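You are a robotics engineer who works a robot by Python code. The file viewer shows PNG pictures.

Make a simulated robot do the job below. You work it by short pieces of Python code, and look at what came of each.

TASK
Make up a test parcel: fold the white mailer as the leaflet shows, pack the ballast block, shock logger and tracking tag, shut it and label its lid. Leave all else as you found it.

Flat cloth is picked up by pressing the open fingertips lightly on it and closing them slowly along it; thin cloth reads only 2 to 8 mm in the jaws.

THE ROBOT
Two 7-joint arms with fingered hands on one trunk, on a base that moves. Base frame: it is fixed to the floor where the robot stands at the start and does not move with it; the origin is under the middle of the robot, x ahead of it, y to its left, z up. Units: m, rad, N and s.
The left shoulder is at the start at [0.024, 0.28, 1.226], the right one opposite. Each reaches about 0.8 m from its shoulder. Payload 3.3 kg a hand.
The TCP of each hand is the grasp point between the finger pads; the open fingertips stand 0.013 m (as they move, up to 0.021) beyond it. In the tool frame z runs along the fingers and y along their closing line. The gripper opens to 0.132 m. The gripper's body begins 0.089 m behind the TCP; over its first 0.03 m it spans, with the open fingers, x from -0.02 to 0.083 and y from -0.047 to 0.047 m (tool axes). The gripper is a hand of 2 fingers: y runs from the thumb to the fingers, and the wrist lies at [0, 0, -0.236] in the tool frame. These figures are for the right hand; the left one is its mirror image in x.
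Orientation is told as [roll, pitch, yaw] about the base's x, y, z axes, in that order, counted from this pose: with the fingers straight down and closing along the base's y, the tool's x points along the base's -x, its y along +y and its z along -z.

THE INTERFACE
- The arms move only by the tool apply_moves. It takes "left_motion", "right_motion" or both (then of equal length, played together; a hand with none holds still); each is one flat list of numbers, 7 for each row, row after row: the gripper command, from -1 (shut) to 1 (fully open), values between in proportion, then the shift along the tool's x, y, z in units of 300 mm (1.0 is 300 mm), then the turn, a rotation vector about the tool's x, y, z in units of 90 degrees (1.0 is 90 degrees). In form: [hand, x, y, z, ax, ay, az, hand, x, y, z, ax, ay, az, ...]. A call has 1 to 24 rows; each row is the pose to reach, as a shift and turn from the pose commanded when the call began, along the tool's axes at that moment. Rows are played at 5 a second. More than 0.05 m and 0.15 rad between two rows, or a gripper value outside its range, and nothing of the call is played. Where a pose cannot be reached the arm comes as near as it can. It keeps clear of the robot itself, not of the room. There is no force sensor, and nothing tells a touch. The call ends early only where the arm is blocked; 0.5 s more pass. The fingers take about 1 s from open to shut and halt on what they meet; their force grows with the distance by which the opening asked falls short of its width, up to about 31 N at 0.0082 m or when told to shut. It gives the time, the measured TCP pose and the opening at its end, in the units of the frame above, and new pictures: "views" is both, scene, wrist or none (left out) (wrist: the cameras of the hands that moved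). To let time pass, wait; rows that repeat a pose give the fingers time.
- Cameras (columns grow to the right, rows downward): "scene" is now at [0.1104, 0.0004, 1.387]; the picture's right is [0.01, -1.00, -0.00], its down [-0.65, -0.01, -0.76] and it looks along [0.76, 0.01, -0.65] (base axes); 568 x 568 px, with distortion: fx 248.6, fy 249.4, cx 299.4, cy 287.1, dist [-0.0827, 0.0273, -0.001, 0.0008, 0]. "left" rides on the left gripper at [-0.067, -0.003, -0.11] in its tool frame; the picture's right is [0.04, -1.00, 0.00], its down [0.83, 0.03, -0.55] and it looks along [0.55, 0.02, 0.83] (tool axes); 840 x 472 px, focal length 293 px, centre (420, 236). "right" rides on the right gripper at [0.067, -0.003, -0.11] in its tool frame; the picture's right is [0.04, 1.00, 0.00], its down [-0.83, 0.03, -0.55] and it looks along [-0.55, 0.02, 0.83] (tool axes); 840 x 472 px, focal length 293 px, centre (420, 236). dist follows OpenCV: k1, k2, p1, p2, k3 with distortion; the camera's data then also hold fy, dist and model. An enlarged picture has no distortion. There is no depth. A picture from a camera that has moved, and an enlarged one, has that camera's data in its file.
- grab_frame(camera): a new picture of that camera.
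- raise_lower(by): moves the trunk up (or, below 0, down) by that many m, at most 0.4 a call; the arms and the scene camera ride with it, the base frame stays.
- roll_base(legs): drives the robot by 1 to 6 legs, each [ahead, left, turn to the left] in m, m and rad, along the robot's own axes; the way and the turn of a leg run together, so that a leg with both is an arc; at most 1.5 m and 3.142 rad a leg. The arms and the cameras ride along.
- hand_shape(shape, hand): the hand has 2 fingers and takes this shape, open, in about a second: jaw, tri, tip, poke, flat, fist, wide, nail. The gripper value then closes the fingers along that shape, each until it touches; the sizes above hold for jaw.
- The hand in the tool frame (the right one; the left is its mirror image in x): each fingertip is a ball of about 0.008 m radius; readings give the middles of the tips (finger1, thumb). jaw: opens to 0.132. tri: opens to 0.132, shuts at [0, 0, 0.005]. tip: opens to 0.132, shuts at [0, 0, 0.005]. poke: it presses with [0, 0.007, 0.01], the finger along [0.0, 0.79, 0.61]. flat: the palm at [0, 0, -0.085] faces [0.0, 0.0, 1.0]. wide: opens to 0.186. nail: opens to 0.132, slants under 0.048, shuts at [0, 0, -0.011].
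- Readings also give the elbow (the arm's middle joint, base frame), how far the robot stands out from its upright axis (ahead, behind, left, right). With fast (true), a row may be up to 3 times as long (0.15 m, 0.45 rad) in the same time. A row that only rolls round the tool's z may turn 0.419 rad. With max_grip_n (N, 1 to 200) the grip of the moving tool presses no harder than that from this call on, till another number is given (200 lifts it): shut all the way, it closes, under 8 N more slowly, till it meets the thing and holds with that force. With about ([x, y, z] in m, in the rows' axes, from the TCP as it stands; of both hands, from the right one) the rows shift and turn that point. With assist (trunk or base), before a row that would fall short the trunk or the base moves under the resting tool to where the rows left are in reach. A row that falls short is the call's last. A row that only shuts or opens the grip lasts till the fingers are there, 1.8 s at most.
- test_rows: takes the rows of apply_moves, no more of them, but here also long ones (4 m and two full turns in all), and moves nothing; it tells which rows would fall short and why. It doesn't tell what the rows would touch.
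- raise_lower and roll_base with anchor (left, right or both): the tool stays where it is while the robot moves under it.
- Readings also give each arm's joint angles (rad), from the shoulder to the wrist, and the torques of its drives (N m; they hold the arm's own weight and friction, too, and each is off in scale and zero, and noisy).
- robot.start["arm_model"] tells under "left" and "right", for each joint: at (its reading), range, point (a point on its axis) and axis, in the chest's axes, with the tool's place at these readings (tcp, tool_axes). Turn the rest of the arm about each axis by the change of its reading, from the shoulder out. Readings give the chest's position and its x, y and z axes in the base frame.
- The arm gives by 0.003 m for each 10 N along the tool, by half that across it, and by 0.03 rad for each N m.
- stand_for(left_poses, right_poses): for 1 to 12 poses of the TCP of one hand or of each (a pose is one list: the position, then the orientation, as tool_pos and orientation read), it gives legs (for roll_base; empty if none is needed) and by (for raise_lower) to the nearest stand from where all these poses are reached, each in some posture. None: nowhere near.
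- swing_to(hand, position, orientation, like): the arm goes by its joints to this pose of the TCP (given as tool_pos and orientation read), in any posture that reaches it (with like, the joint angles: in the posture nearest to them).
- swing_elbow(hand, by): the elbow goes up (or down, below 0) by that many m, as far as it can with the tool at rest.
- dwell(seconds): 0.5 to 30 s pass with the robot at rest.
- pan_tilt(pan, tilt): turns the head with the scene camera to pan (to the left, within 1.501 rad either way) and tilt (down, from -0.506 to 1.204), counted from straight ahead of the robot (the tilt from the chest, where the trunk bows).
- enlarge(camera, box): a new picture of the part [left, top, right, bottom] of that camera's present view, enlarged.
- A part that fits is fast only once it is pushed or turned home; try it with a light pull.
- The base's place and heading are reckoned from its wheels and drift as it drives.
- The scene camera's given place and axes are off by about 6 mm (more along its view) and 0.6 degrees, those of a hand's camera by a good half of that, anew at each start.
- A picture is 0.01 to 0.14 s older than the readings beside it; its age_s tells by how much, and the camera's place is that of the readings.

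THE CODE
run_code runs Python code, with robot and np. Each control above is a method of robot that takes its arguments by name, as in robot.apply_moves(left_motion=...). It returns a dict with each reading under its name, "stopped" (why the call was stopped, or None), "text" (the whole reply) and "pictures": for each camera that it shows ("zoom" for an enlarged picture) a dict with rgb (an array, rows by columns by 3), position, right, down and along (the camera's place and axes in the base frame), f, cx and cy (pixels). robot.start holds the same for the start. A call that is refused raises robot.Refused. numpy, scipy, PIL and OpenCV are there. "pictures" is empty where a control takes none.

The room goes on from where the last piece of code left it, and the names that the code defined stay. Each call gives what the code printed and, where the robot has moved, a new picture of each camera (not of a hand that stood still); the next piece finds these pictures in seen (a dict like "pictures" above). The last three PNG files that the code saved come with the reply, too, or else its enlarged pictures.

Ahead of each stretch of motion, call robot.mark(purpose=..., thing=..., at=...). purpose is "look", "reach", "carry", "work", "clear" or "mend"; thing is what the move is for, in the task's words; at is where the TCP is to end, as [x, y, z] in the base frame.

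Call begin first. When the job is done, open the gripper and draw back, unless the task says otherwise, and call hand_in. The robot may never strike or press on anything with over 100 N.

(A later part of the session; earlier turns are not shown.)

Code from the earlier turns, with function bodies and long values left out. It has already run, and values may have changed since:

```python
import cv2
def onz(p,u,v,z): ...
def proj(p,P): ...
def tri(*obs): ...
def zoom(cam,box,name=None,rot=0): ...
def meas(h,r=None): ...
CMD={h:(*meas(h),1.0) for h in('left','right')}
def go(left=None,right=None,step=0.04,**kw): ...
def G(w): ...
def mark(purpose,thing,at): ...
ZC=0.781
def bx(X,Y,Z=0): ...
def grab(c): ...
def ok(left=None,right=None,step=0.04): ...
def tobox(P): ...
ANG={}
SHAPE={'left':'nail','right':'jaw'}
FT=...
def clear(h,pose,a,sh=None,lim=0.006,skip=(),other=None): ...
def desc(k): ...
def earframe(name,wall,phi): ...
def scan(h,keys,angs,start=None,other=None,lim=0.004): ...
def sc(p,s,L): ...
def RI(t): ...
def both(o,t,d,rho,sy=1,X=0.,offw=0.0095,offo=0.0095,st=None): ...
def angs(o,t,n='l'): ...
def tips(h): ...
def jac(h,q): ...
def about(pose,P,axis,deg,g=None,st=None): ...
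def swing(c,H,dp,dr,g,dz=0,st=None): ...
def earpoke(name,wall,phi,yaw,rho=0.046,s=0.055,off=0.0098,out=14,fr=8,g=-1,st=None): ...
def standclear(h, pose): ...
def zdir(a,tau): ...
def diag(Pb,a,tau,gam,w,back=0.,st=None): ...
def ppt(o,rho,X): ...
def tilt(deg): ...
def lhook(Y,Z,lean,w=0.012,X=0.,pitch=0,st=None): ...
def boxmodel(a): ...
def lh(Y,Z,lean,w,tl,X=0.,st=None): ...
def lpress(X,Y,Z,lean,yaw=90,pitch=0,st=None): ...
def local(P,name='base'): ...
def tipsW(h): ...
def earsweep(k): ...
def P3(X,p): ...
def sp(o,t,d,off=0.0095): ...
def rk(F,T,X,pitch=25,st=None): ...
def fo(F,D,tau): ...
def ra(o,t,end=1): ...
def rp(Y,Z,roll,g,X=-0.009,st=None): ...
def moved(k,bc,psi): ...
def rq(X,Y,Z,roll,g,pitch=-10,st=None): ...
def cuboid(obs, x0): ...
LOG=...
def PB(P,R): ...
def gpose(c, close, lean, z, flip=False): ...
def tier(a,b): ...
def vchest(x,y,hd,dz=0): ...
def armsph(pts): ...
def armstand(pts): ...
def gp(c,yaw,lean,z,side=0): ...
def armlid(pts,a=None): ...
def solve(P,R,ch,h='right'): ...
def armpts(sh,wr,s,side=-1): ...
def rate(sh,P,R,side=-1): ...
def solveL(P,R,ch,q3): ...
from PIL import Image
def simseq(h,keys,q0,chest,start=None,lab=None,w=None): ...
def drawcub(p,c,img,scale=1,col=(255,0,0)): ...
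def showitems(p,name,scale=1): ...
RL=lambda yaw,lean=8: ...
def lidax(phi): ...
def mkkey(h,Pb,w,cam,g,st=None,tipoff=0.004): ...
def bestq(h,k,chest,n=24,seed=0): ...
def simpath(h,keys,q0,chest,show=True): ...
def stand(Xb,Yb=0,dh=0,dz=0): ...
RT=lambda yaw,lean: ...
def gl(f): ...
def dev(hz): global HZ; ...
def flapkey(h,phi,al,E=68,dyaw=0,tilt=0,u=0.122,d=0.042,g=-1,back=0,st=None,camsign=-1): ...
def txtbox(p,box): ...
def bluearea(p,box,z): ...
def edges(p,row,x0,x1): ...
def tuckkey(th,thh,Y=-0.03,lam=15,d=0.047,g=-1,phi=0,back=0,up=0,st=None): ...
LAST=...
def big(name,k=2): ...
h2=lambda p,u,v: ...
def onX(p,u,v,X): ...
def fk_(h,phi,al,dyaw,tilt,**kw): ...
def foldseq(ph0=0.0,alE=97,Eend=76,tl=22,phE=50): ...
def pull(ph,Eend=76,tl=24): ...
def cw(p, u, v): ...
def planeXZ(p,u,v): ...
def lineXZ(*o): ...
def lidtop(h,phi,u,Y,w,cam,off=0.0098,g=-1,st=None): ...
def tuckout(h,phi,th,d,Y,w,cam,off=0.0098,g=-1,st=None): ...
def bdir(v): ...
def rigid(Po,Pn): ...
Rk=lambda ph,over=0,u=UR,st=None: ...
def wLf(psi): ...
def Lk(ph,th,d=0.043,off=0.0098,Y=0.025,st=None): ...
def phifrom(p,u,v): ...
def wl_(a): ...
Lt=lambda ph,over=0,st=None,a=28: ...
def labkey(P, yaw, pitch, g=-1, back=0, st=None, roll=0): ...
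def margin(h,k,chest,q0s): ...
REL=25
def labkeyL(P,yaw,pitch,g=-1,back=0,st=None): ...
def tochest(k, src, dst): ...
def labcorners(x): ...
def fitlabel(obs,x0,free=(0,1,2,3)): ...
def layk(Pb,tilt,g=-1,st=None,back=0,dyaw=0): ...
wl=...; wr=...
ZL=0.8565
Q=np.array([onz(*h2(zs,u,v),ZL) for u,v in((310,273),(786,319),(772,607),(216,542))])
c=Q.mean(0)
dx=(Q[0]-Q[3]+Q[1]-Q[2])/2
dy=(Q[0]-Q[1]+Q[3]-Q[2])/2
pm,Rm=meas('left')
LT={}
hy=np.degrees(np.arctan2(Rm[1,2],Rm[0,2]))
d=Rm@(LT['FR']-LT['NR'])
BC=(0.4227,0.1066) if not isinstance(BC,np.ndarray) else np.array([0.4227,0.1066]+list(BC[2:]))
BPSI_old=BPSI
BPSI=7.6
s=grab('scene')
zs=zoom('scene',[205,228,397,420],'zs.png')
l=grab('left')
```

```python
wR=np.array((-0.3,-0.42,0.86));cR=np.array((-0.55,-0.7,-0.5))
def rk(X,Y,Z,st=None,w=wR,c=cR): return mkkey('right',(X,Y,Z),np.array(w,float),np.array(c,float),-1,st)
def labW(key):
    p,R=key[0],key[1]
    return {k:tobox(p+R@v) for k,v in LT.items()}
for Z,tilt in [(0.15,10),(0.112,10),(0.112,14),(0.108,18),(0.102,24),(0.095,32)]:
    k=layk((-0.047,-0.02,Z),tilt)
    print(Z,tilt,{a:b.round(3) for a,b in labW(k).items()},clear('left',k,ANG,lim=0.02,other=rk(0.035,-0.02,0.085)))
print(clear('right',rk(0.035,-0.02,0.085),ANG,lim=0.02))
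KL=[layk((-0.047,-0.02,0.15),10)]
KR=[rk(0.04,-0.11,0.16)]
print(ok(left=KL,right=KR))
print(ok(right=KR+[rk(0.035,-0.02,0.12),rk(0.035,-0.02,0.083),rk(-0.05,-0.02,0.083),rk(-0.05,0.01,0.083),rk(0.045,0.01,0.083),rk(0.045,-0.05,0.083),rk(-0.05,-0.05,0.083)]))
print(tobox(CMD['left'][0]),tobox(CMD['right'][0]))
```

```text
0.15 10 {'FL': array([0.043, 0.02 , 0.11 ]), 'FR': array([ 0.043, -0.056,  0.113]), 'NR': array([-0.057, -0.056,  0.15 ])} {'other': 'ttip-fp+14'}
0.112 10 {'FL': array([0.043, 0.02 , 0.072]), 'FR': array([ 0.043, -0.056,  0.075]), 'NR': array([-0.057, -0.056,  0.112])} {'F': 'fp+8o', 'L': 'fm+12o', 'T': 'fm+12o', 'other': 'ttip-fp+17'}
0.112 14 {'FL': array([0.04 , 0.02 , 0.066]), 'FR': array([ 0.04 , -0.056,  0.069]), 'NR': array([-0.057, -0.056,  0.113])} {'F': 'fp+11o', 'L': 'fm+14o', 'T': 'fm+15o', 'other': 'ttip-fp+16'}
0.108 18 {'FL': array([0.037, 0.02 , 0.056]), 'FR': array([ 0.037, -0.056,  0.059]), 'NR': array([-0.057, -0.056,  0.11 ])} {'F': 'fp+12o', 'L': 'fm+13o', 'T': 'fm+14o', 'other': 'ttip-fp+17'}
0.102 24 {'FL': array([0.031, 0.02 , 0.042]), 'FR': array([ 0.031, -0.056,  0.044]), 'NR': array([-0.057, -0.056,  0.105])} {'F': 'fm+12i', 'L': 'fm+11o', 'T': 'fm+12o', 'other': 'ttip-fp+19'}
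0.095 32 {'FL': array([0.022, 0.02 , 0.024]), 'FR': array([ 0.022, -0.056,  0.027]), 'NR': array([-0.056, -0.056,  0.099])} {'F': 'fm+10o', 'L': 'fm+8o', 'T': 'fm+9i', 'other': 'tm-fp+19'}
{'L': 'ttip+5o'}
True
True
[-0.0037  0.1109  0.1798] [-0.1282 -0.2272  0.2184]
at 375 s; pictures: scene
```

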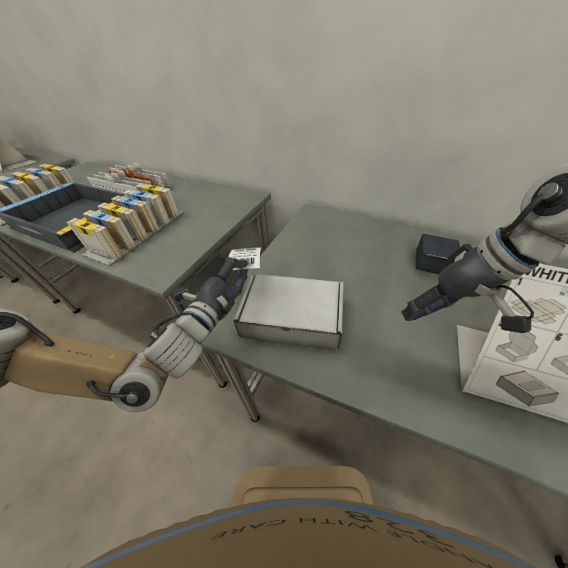

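```python
wR=np.array((-0.12,-0.5,0.86));cR=np.array((-0.75,-0.55,-0.4))
def rk(X,Y,Z,st=None,w=None,c=None): return mkkey('right',(X,Y,Z),np.array(wR if w is None else w,float),np.array(cR if c is None else c,float),-1,st)
kL=layk((-0.038,-0.02,0.113),10)
print(clear('left',kL,ANG,lim=0.02,other=rk(0.04,-0.02,0.085)))
test=[rk(0.04,-0.09,0.14),rk(0.04,-0.02,0.11),rk(0.04,-0.02,0.083),rk(-0.05,-0.02,0.083),rk(-0.05,0.01,0.083),rk(0.045,0.01,0.083),rk(0.045,-0.05,0.083),rk(-0.05,-0.05,0.083)]
good=ok(right=test); print(good)
if good:
    KL=[layk((-0.038,-0.005,0.155),10),layk((-0.038,-0.02,0.132),10,st=0.02)]
    KR=[rk(0.04,-0.09,0.14)]
    mark('carry','label',KL[-1][0])
    go(left=KL,right=KR,step=0.035)
    zs=zoom('scene',[225,228,385,388],'zs.png'); big('zs.png')
    l=grab('left'); Image.fromarray(l['rgb']).save('l.png')
    rr=grab('right'); Image.fromarray(rr['rgb']).save('r.png')
```

```text
{'F': 'fp+7o', 'L': 'fp+7o', 'T': 'fp+8o'}
True
left pos [0.3851 0.0819 0.9137] err [ 1.1 -1.  -0.1] rot [0.  0.  0.1] w 0.0 q [ 1.18  0.38 -2.12  1.89  0.94 -0.83 -2.15] tau [11.   0.4  4.7  1.   1.1  0.5 -0.4]
right pos [0.4756 0.0207 0.9236] err [ 1.6  0.  -0.8] rot [-0.1 -0.1  0.2] w 0.0 q [ 1.83  0.27 -2.04  1.19 -0.69  0.44  0.58] tau [14.4 -0.2  5.  -1.4  0.9 -0.1 -0.3]
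t 377.3
at 377 s; pictures: scene, right, left, zs.png, l.png, r.png
```

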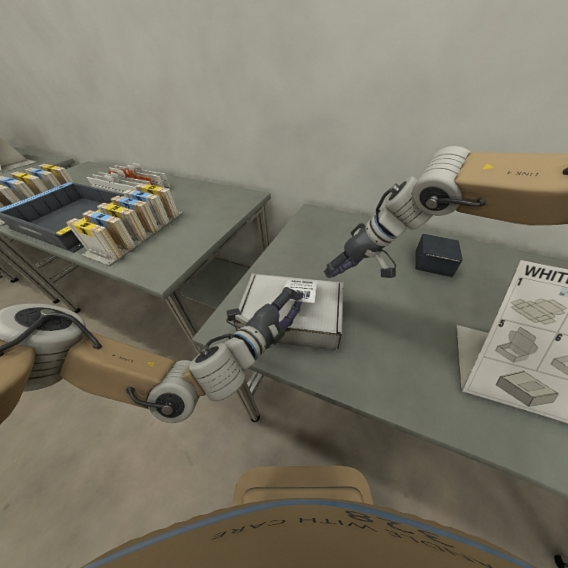

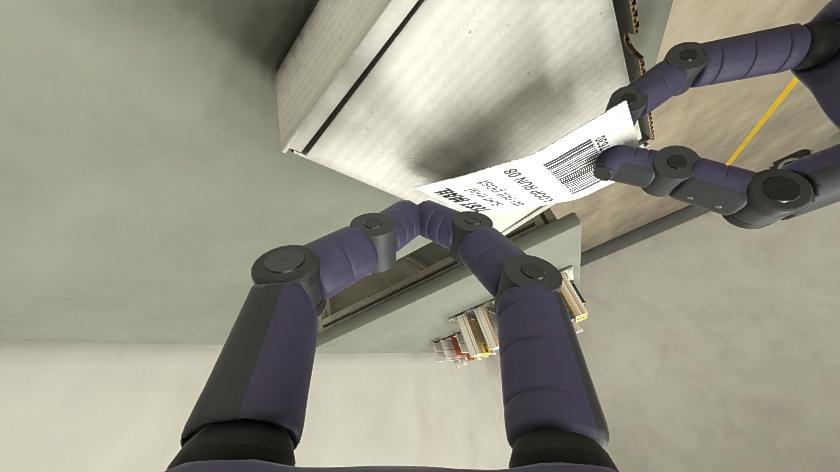

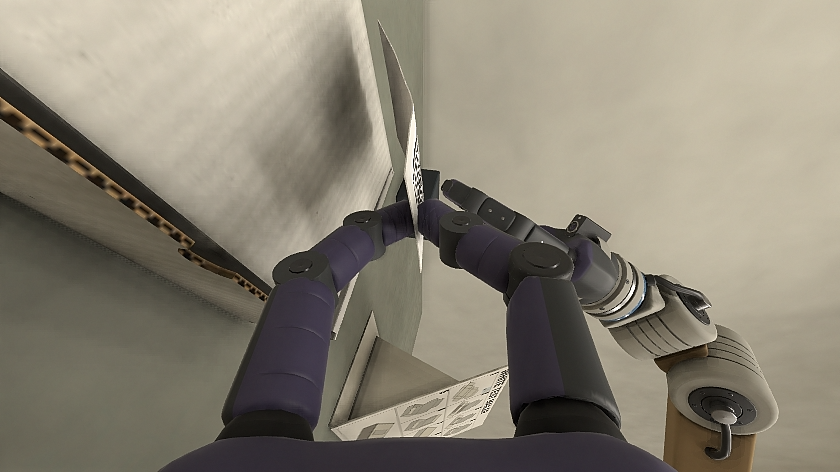

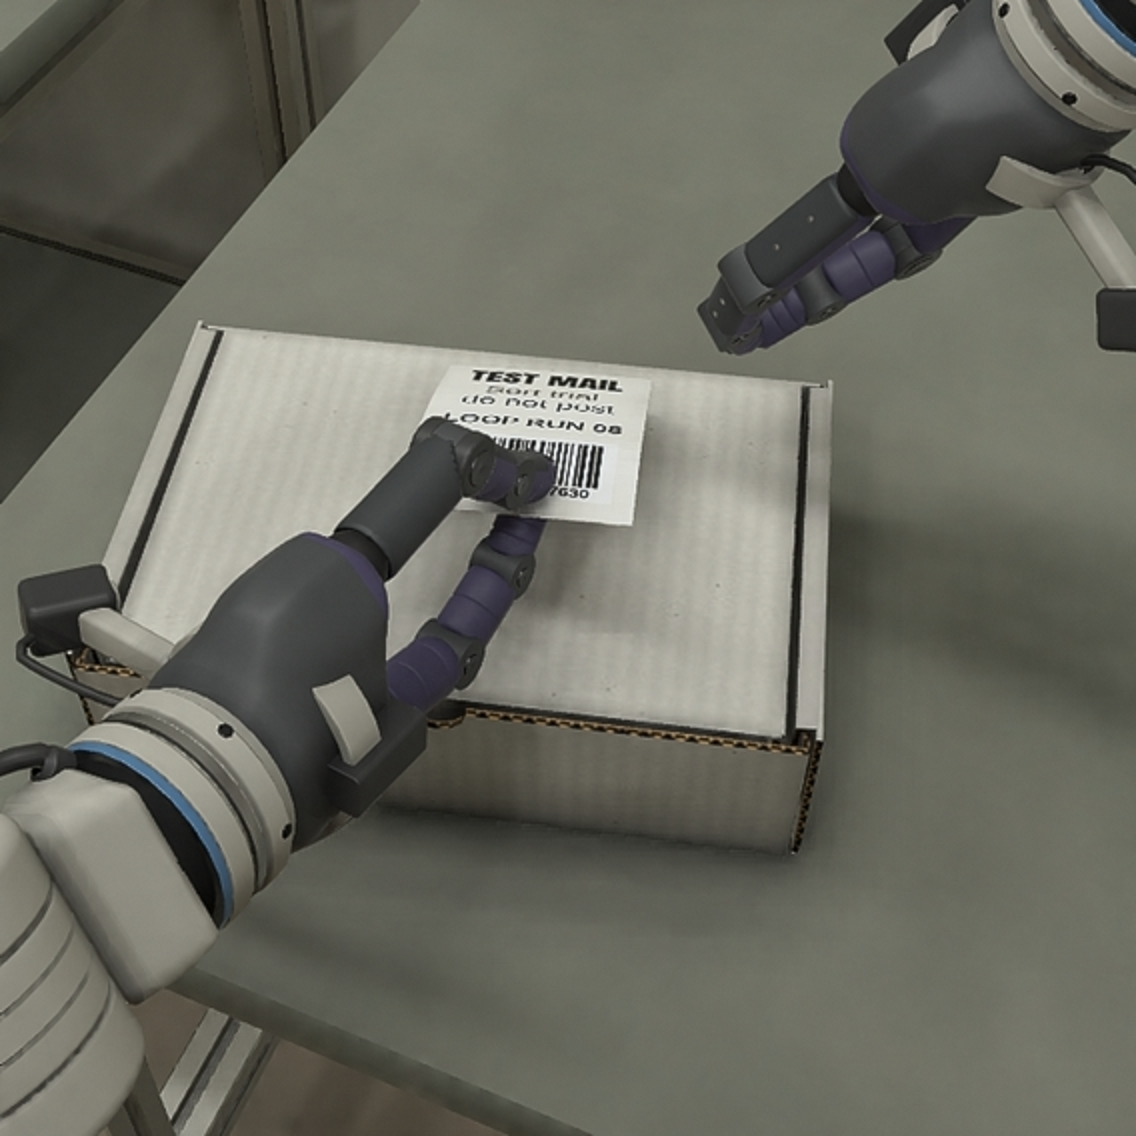

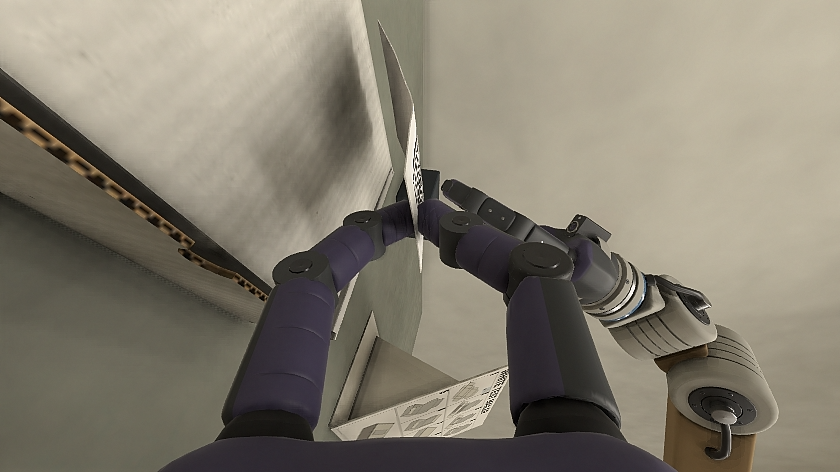

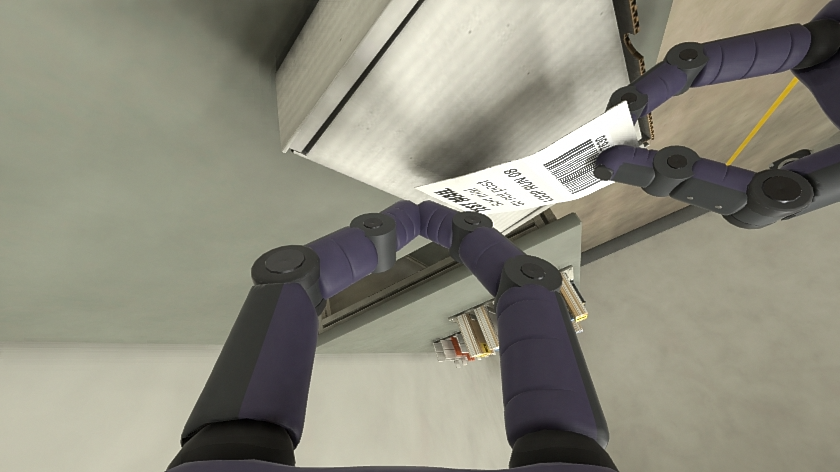

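```python
def T(*obs):
    r=tri(*obs) if True else None
    return r
def tb(r): 
    return tobox(r[0] if isinstance(r,tuple) else r).round(4), (r[1] if isinstance(r,tuple) else None)
try:
    print('FR',tb(tri(h2(zs,651,380),(rr,425,192))))
except Exception as e:
    print(e); tri_=lambda *o:tri(list(o))
else: tri_=tri
print('FR',tb(tri_(h2(zs,651,380),(rr,425,192))))
print('NR',tb(tri_(h2(zs,633,525),(rr,636,105))))
print('FL',tb(tri_(h2(zs,450,365),(l,379.2,24))))
print('lidFR',tb(tri_(h2(zs,803,387),(rr,316,159))))
for n,(u,v) in dict(FR=(803,387),NR=(785,737),FL=(224,331)).items(): print(n,tobox(onz(*h2(zs,u,v),ZC+0.075)).round(4))
print(labW(meas('left')))
```

```text
FR (array([ 0.0517, -0.0573,  0.1006]), [0.0007, 0.0007])
FR (array([ 0.0517, -0.0573,  0.1006]), [0.0007, 0.0007])
NR (array([-0.0497, -0.0581,  0.1362]), [0.001, 0.001])
FL (array([0.0543, 0.0183, 0.0939]), [0.0009, 0.0009])
lidFR (array([ 0.0751, -0.1148,  0.0816]), [0.0008, 0.0008])
FR [ 0.0807 -0.1156  0.075 ]
NR [-0.0819 -0.1137  0.075 ]
FL [0.0817 0.1162 0.075 ]
{'FL': array([0.0532, 0.0189, 0.0923]), 'FR': array([ 0.0529, -0.0567,  0.0946]), 'NR': array([-0.0471, -0.0574,  0.132 ])}
at 377 s; pictures: none, as the robot has not moved
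```

```python
KL=[layk((-0.0385,-0.0195,0.114),11,st=0.01),layk((-0.042,-0.0195,0.101),23,st=0.007)]
KR=[rk(0.04,-0.05,0.128),rk(0.04,-0.024,0.112)]
for k in KL: print(clear('left',k,ANG,lim=0.02,other=KR[-1]))
print(clear('left',KL[-1],ANG,lim=0.0,other=rk(0.04,-0.02,0.083)))
mark('carry','label',KL[-1][0])
go(left=KL,right=KR,step=0.02)
zs=zoom('scene',[225,228,385,388],'zs.png'); big('zs.png')
l=grab('left'); rr=grab('right')
```

```text
{'F': 'fp+8o', 'L': 'fp+9o', 'T': 'fp+10o'}
{'F': 'fp+8o', 'L': 'fm+9o', 'T': 'fm+10o'}
{}
left pos [0.3804 0.0827 0.883 ] err [ 0.2 -0.3 -0.6] rot [ 0.1 -0.1 -0.1] w 0.0 q [ 1.25  0.44 -2.    1.93  0.41 -0.91 -1.69] tau [11.7  0.4  5.3  0.9  1.2  0.3 -0.4]
right pos [0.4649 0.0862 0.8976] err [-0.4  0.1  1.2] rot [ 0.  -0.1  0.1] w 0.0 q [ 1.74  0.05 -2.04  0.97 -0.68  0.44  0.61] tau [14.5  0.2  4.2 -1.8  0.9 -0.1 -0.4]
t 379.5
at 380 s; pictures: scene, right, left, zs.png
```

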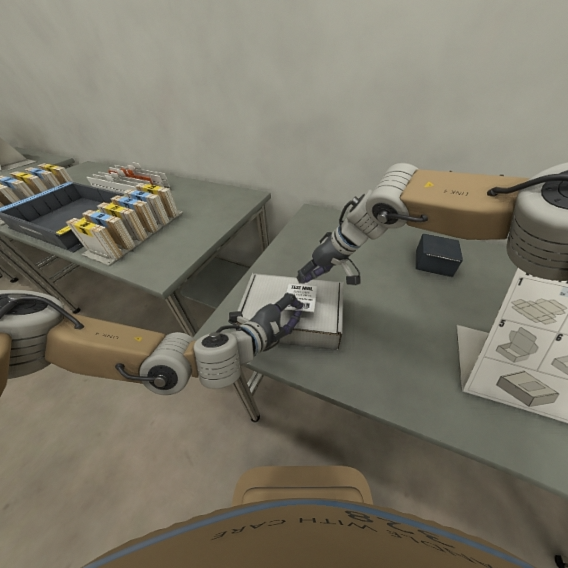

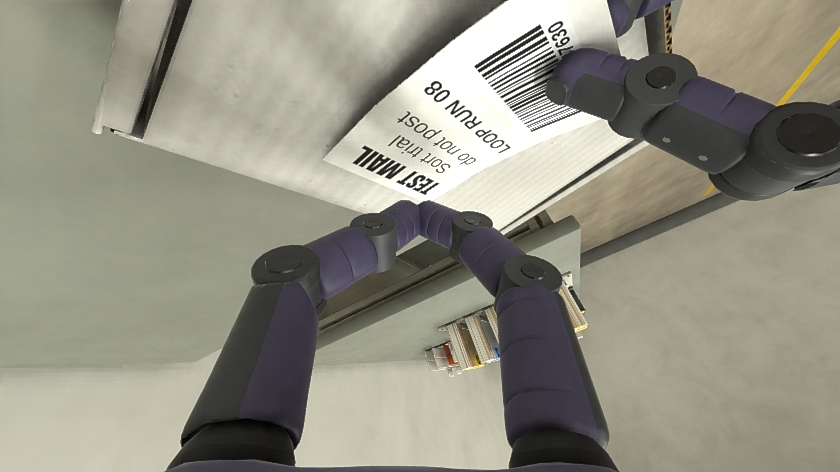

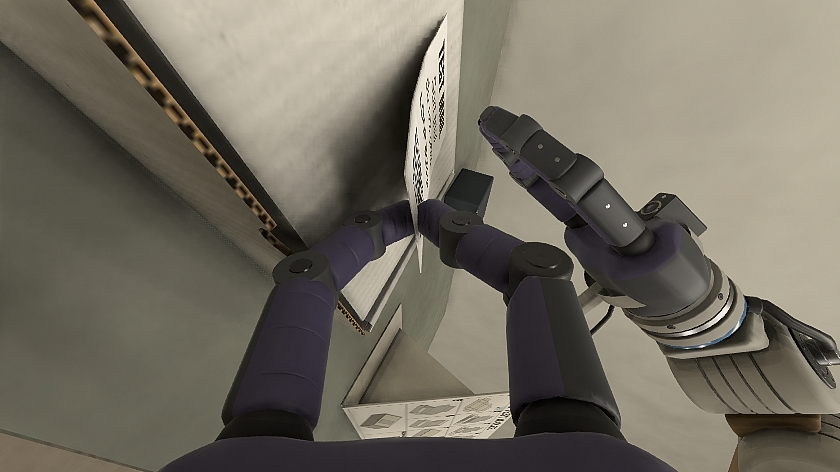

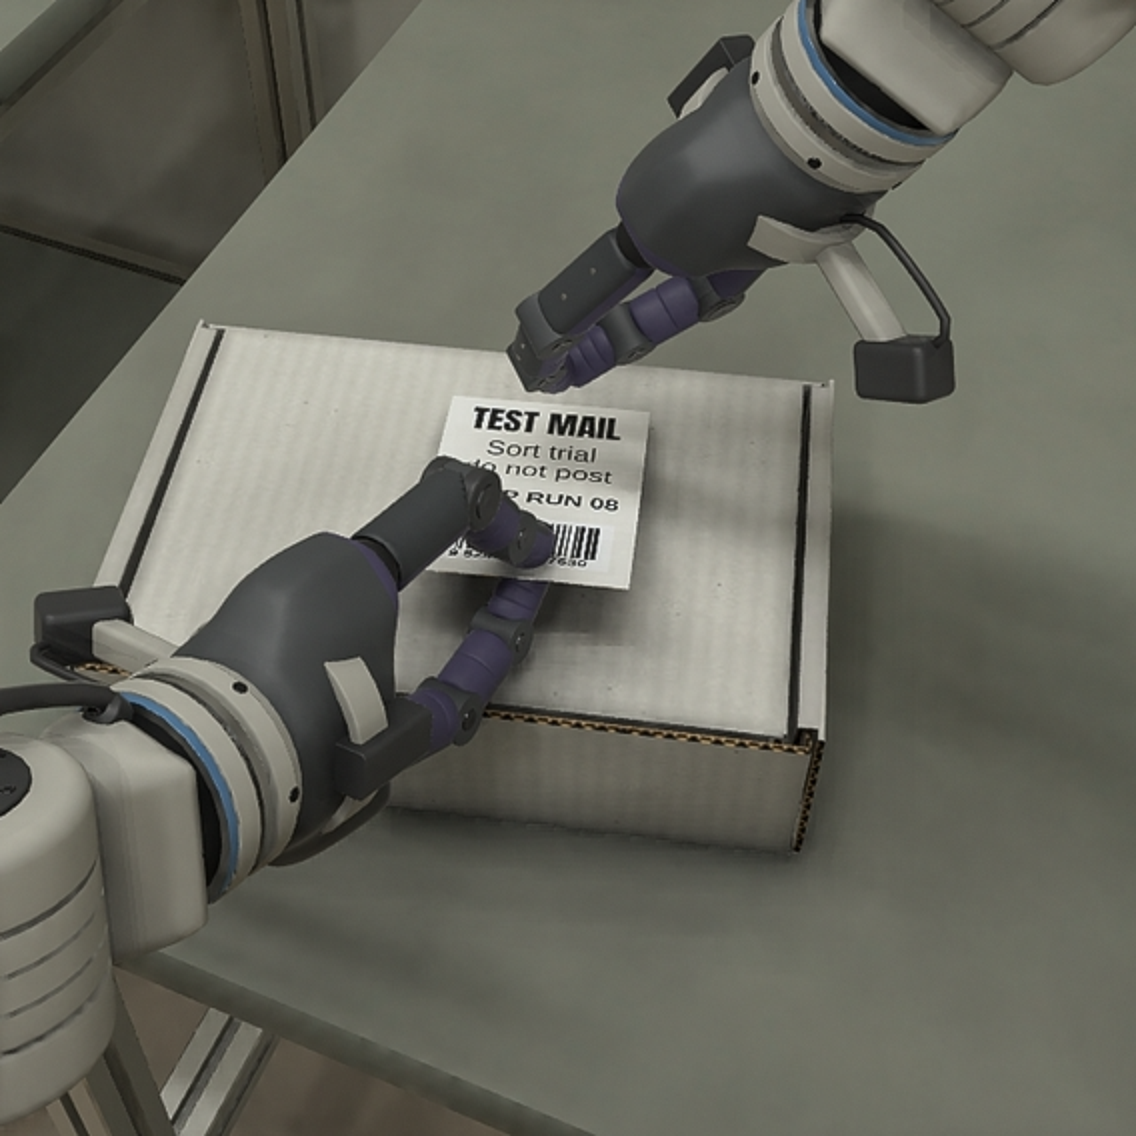

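```python
for n,(u,v) in dict(FL=(454,396),FR=(650,411),lFR=(804,387),lNR=(786,737),lFL=(225,331)).items(): print(n,tobox(onz(*h2(zs,u,v),ZC+0.075)).round(4))
def pk(X,Y,Z,st=None,w=None,c=None):
    k=rk(0,0,0,w=w,c=c); R=k[1]
    t=[R@np.array(v) for v in LAST['right_fingertips']]
    lo=min(t,key=lambda a:a[2])
    k=(bx(X,Y,Z)-lo,R,-1); return k+(st,) if st else k
print([tobox(t).round(4) for t in tipsW('right')], tobox(meas('right')[0]))
k=pk(0.038,-0.02,0.083); print(tobox(k[0]), clear('left',CMD['left'],ANG,lim=0.0,other=k))
```

```text
FL [0.0571 0.0188 0.075 ]
FR [ 0.0592 -0.057   0.075 ]
lFR [ 0.0803 -0.1153  0.075 ]
lNR [-0.0821 -0.1134  0.075 ]
lFL [0.081 0.116 0.075]
[array([ 0.0352, -0.0195,  0.1142]), array([ 0.0415, -0.0258,  0.1133])] [ 0.0391 -0.0258  0.1166]
[ 0.0357 -0.0201  0.0863] {}
at 380 s; pictures: none, as the robot has not moved
```

```python
KR=[pk(0.041,-0.02,0.092,st=0.012),pk(0.041,-0.02,0.0815,st=0.004)]
mark('work','label',KR[-1][0])
go(right=KR)
print([tobox(t).round(4) for t in tipsW('right')])
zs=zoom('scene',[225,228,385,388],'zs.png'); big('zs.png')
zl=zoom('left',[330,0,570,240],'zl.png')
```

```text
left pos [0.3804 0.0827 0.8831] err [ 0.2 -0.3 -0.5] rot [ 0.3 -0.1 -0.1] w 0.0 q [ 1.25  0.44 -2.    1.93  0.41 -0.91 -1.69] tau [11.1 -0.4  5.3  0.7  1.1  0.5 -0.3]
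right pos [0.4639 0.0895 0.8679] err [ 0.2 -2.4  2.1] rot [ 0.  -0.1 -0. ] w 0.0 q [ 1.67  0.02 -2.05  0.91 -0.64  0.42  0.59] tau [12.  -1.4  2.7 -1.2  0.4 -0.  -0.4]
t 380.8  
[array([ 0.0346, -0.0161,  0.0845]), array([ 0.0409, -0.0224,  0.0836])]
at 381 s; pictures: scene, right, zs.png, zl.png
```

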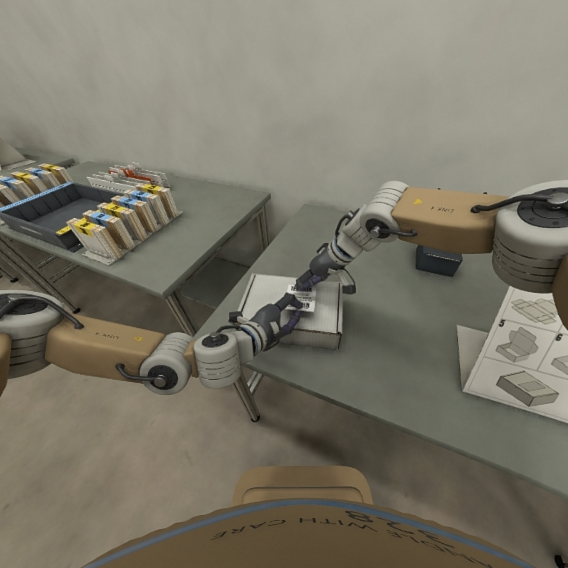

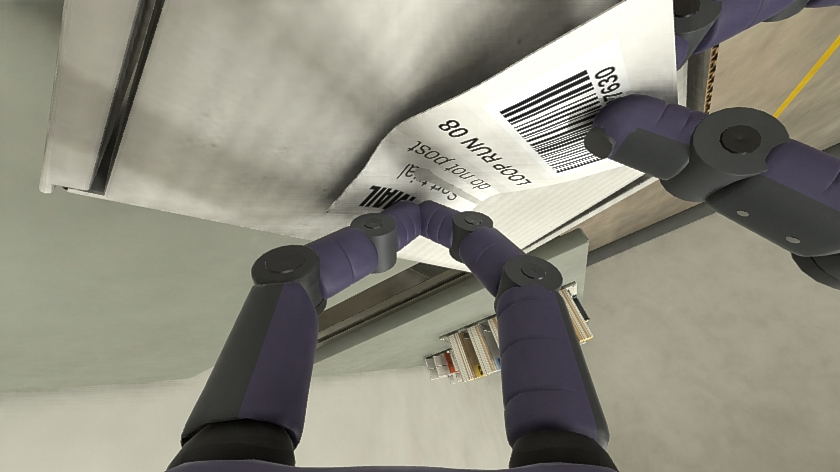

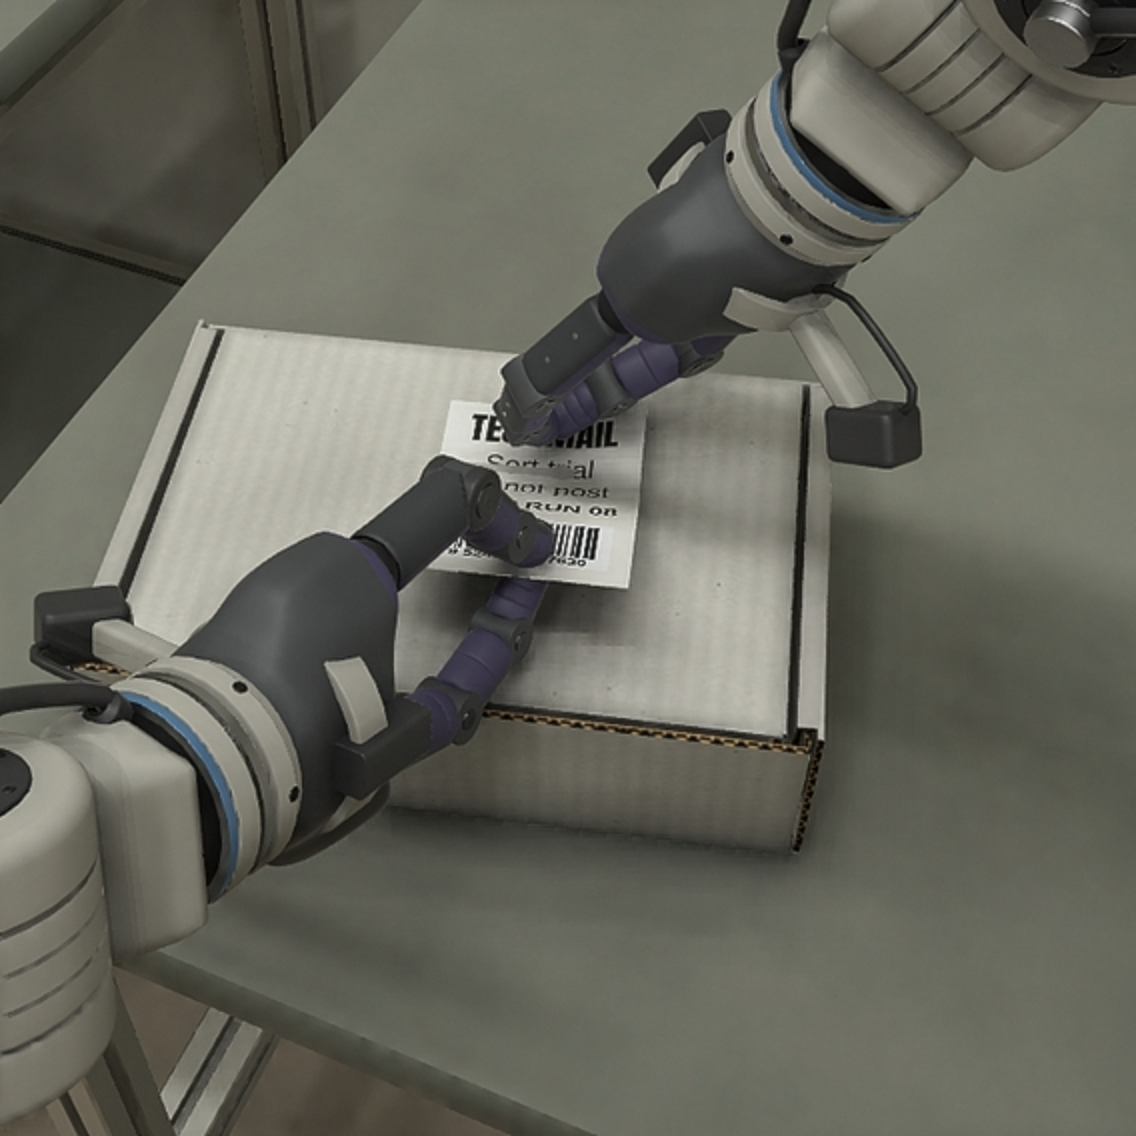

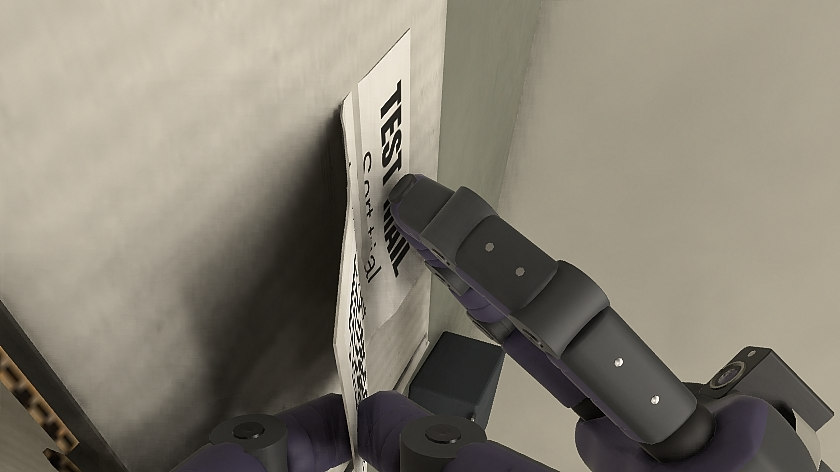

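```python
g=G(0.009)
KL=[layk((-0.041,-0.0195,0.1035),23,g=g),layk((-0.058,-0.017,0.1035),23,g=g,st=0.009),layk((-0.085,-0.010,0.106),23,g=g,st=0.014),layk((-0.125,0.05,0.135),23,g=G(0.03),st=0.03),layk((-0.14,0.12,0.16),23,g=G(0.06),st=0.035)]
for k in KL: print(clear('left',k,ANG,lim=0.012,other=CMD['right']))
print(ok(left=KL))
mark('clear','label',KL[-1][0])
go(left=KL)
zs=zoom('scene',[225,228,385,388],'zs.png'); big('zs.png')
rr=grab('right'); Image.fromarray(rr['rgb']).save('r.png')
```

```text
{'F': 'fp+9o', 'L': 'fm+8o', 'T': 'fm+10o'}
{'F': 'fm+10i', 'L': 'fm+11o', 'T': 'fm+11o'}
{}
{}
{}
True
left pos [0.2659 0.2092 0.9424] err [ 1.2  0.9 -0.2] rot [ 0.1 -0.1 -0.1] w 0.0667 q [ 1.34  1.09 -2.15  2.49  0.54 -0.75 -1.99] tau [ 8.   1.5  3.7  1.6  1.   0.4 -0.3]
right pos [0.4633 0.0911 0.8684] err [-0.4 -0.8  2.6] rot [ 0.  -0.2  0.1] w 0.0 q [ 1.67  0.02 -2.05  0.9  -0.64  0.43  0.58] tau [12.6  0.   3.  -1.3  0.3 -0.4 -0.3]
t 383.6
at 384 s; pictures: scene, left, zs.png, r.png
```

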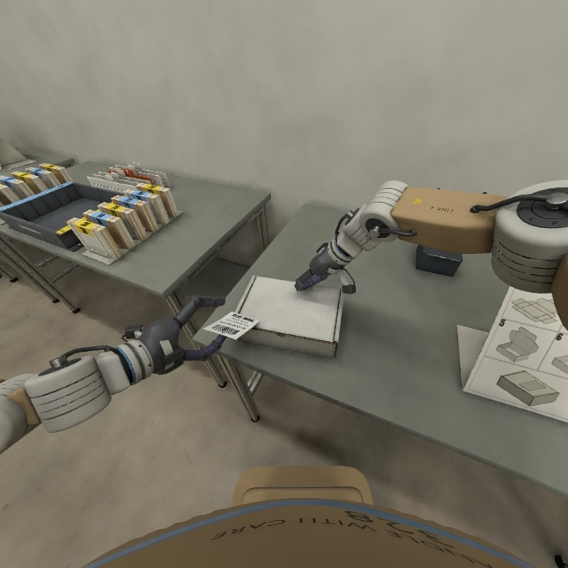

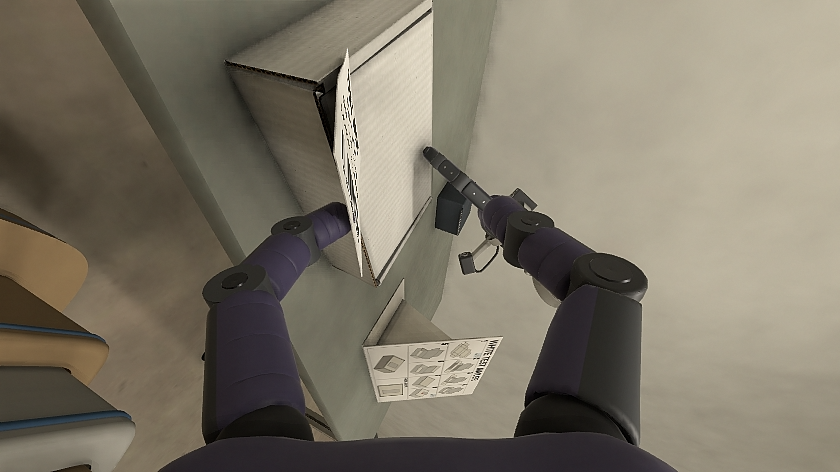

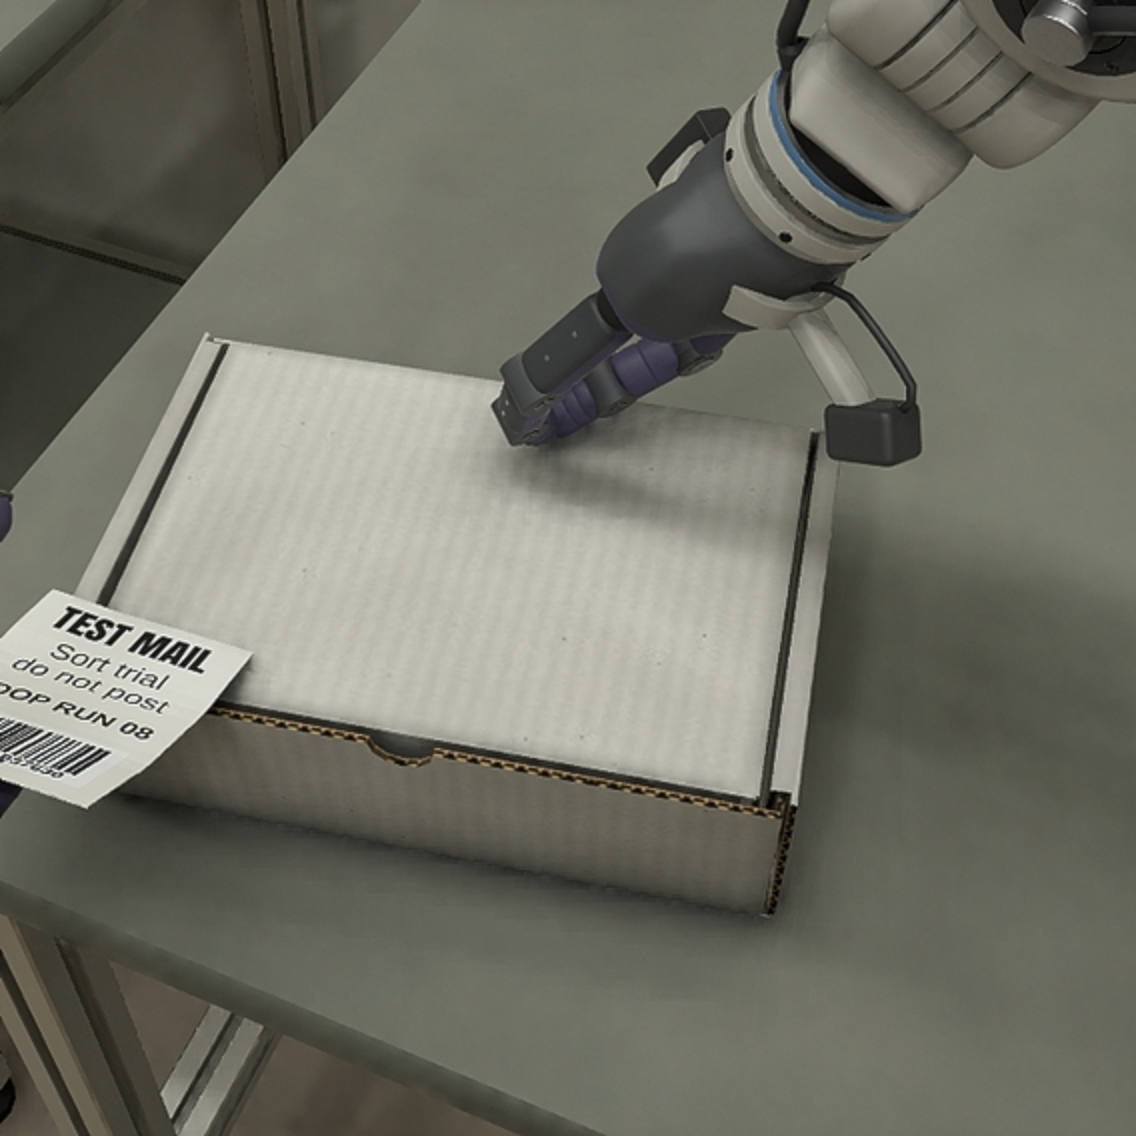

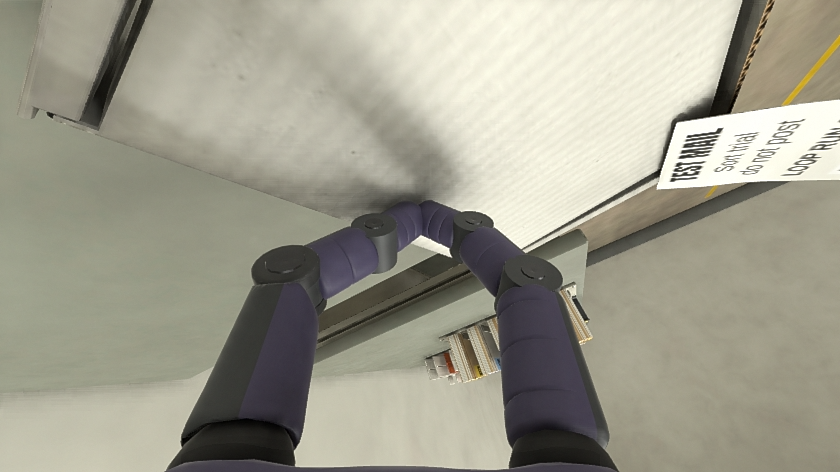

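```python
C={n:onz(*h2(zs,u,v),ZC+0.075) for n,(u,v) in dict(FR=(812,433),NR=(758,797),FL=(230,344)).items()}
for n in C: print(n,tobox(C[n]).round(4))
print(LAST['left_fingertips'],LAST['right_fingertips'],LAST['left_opening'] if 'left_opening' in LAST else [k for k in LAST])
z2=zoom('scene',[170,270,280,380],'z2.png'); big('z2.png')
zl=zoom('left',[240,30,460,300],'zl.png')
zr=zoom('right',[630,40,840,240],'zr.png')
l=grab('left')
```

```text
FR [ 0.0545 -0.1184  0.075 ]
NR [-0.1071 -0.1048  0.075 ]
FL [0.0724 0.1124 0.075 ]
[[0.0007, 0.0452, 0.0045], [-0.0002, -0.0385, 0.0044]] [[0.0003, 0.0076, 0.0047], [0.0003, -0.0016, 0.0031]] ['stopped', 'text', 'time', 'left_tool_pos', 'left_orientation', 'left_width', 'left_shape', 'left_fingertips', 'left_joint angles', 'left_joint torques', 'left_elbow', 'right_tool_pos', 'right_orientation', 'right_width', 'right_shape', 'right_fingertips', 'right_joint angles', 'right_joint torques', 'right_elbow', "left joints allow a turn about the tool's z of", 'trunk travel left (down, up)', 'robot x, y, heading', 'stands out', 'chest position', 'chest axes', 'head pan, tilt', 'pictures']
at 384 s; pictures: z2.png, zl.png, zr.png
```

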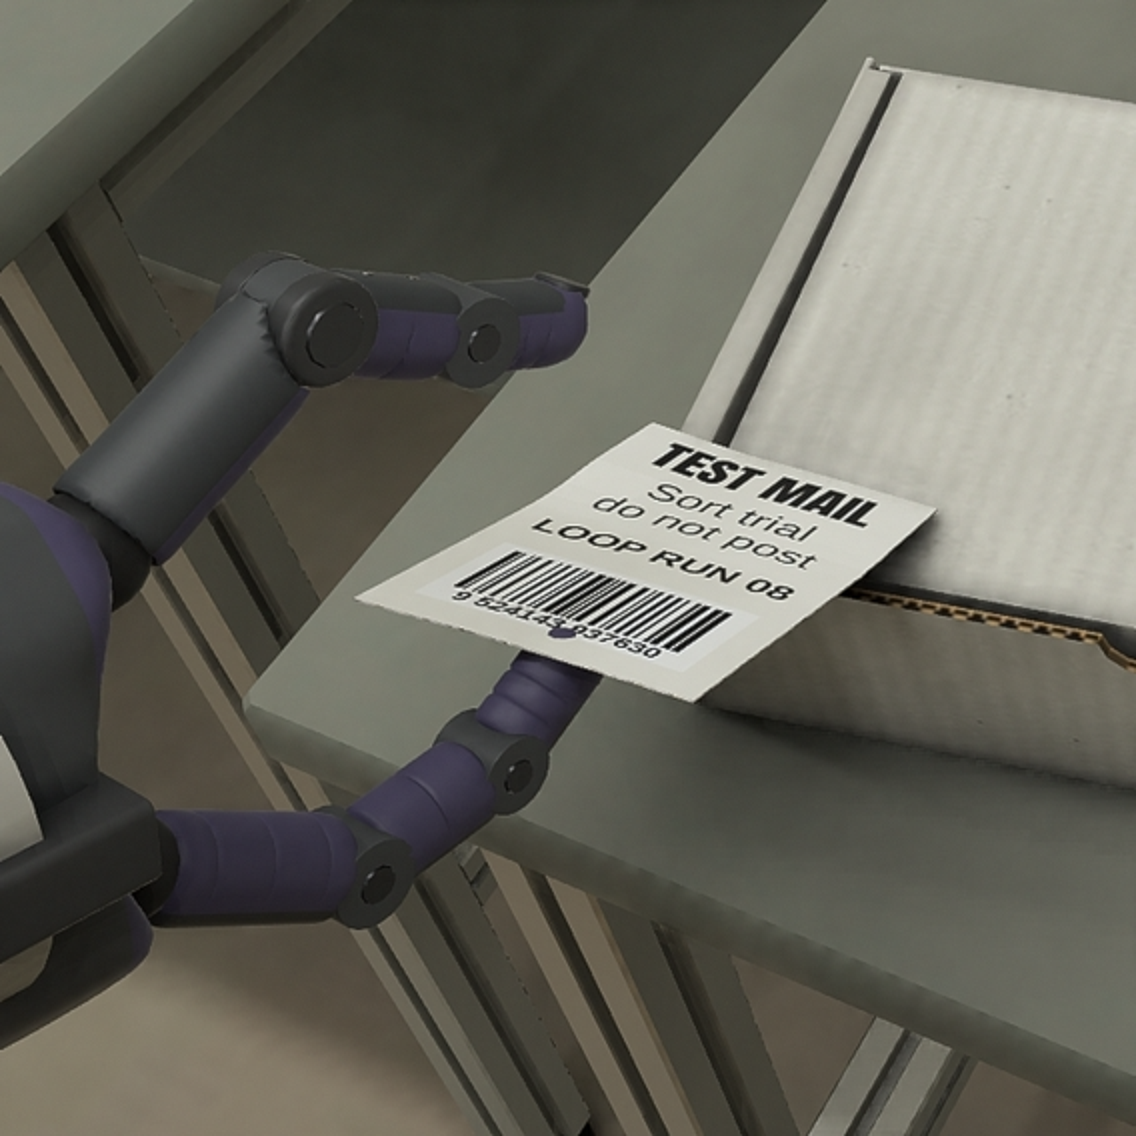

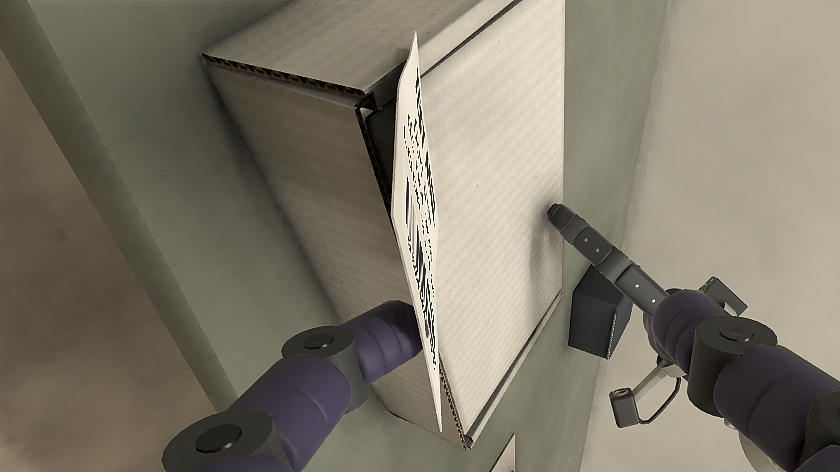

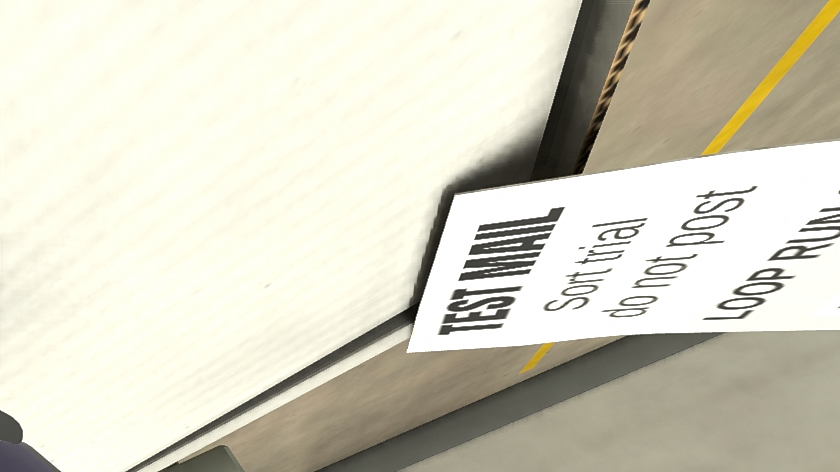

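```python
def zb(p,u,v,cam):
    b={'l':(1.2,5),'r':(10,5)}[cam]; k=p['f']/293
    return (p,u+b[0]*k,v+b[1]*k)
d1=C['FL']-C['FR']; d2=C['FR']-C['NR']
yaw=(np.degrees(np.arctan2(d1[1],d1[0]))-90+np.degrees(np.arctan2(d2[1],d2[0])))/2
cen=(C['FL']+C['NR'])/2
print('yaw',np.degrees(np.arctan2(d1[1],d1[0]))-90,np.degrees(np.arctan2(d2[1],d2[0])),'cen',cen)
BC=cen[:2].copy(); BPSI=yaw
for n in C: print(n,tobox(C[n]).round(4))
Lc={}
Lc['FR']=tri(h2(z2,937,510),zb(zr,455,194,'r'))
Lc['FL']=tri(h2(z2,655,423),zb(zr,407,352,'r'),zb(zl,416,31,'l'))
Lc['FL2']=tri(h2(z2,655,423),zb(zl,416,31,'l'))
Lc['NR']=tri(h2(z2,694,702),zb(zl,441,431,'l'))
Lc['NL']=tri(h2(z2,355,598),zb(zl,390,215,'l'))
p,R=meas('left')
for n,(X,e) in Lc.items(): print(n,tobox(X).round(4),e,(R.T@(X-p)).round(4))
print([tobox(t).round(4) for t in tipsW('left')])
print(FT['jaw'],SHAPE)
```

```text
yaw 3.15224791340313 2.7872089487778697 cen [0.405  0.1081 0.856 ]
FR [ 0.0814 -0.116   0.075 ]
NR [-0.0807 -0.1155  0.075 ]
FL [0.0807 0.1155 0.075 ]
FR [-0.0592  0.0588  0.076 ] [0.0016, 0.0016] [0.0087 0.0453 0.1147]
FL [-0.0514  0.1333  0.0781] [0.0012, 0.0029, 0.0019] [-0.0631  0.0392  0.094 ]
FL2 [-0.0511  0.1329  0.0759] [0.0004, 0.0004] [-0.0631  0.0411  0.0953]
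NR [-0.1549  0.0684  0.1349] [0.0003, 0.0003] [0.0396 0.0334 0.0069]
NL [-0.146   0.1447  0.134 ] [0.0, 0.0] [-0.0347  0.0296 -0.0123]
[array([-0.1497,  0.1055,  0.119 ]), array([-0.1133,  0.1072,  0.1943])]
([0, 0.043, 0.07, 0.132], [[0.038, -0.043, 0.02, -0.015, 0.007, 0.004], [0.05, -0.046, 0.039, -0.015, 0.03, 0.005], [0.057, -0.05, 0.051, -0.017, 0.043, 0.005], [0.056, -0.051, 0.069, -0.0195, 0.0745, 0.005]]) {'left': 'jaw', 'right': 'jaw'}
at 384 s; pictures: none, as the robot has not moved
```

```python
r=robot.grab_frame(camera='left')
print(r['text'][:2500])
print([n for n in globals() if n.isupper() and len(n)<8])
```

```text
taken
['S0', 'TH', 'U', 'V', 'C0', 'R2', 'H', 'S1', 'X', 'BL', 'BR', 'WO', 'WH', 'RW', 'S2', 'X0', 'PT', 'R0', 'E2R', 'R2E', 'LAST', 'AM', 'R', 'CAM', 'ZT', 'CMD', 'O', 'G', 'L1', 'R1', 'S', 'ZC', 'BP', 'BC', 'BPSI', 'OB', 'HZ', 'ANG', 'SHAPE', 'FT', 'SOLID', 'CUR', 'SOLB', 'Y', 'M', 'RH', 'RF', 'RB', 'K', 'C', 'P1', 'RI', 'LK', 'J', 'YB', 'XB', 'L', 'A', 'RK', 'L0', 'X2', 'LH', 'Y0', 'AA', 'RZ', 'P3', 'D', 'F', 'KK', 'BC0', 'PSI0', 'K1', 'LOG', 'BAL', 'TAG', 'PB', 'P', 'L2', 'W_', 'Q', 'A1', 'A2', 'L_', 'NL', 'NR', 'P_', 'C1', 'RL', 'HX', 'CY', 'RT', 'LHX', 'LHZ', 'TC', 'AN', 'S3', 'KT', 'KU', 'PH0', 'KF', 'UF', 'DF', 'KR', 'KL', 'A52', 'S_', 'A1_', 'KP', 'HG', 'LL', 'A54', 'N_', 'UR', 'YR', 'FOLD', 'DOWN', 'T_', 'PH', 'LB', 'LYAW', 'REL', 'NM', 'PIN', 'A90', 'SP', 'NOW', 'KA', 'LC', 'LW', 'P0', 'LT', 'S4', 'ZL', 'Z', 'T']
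at 384 s; pictures: none, as the robot has not moved
```

```python
im=zl['rgb'].copy(); k=zl['f']/293
for t in tipsW('left'):
    u,v=proj(zl,t); d=(t-zl['position'])@zl['along']
    cv2.circle(im,(int(u-1.2*k),int(v-5*k)),int(zl['f']*0.008/d),(255,0,0),1)
Image.fromarray(im).save('zl.png')
print(type(LOG), LOG[-5:] if isinstance(LOG,list) else LOG)
print(LAST['text'])
```

```text
<class 'numpy.ndarray'> [ 0.5981 -0.3242 -7.5     0.0789  0.0437  0.0172]
time: 383.6
left_tool_pos: [1.4139, 0.7595, 0.9424]
left_orientation: [-1.152, 0.163, 0.186]
left_width: 0.0667
left_shape: jaw
left_fingertips: [[0.0007, 0.0452, 0.0045], [-0.0002, -0.0385, 0.0044]]
left_joint angles: [1.335, 1.089, -2.149, 2.487, 0.541, -0.749, -1.988]
left_joint torques: [8.05, 1.47, 3.73, 1.6, 1.04, 0.41, -0.31]
left_elbow: [1.5432, 1.1751, 1.1209]
right_tool_pos: [1.3959, 0.5301, 0.8684]
right_orientation: [0.339, -0.428, -0.35]
right_width: 0.0
right_shape: jaw
right_fingertips: [[0.0003, 0.0076, 0.0047], [0.0003, -0.0016, 0.0031]]
right_joint angles: [1.669, 0.021, -2.053, 0.904, -0.642, 0.429, 0.585]
right_joint torques: [12.59, 0.05, 2.99, -1.28, 0.31, -0.35, -0.33]
right_elbow: [1.0457, 0.5402, 1.1819]
left joints allow a turn about the tool's z of: [1.047, -4.887]
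trunk travel left (down, up): [-0.46, 0.301]
robot x, y, heading: [1.0301, 0.9494, -0.836]
stands out: [0.587, 0.312, 0.596, 0.342]
chest position: [1.0399, 0.9428, 1.1758]
chest axes: [[0.6657, -0.7454, -0.0338], [0.7458, 0.6661, -0.0013], [0.0235, -0.0243, 0.9994]]
head pan, tilt: [-0.002, 0.799]
at 384 s; pictures: zl.png
```

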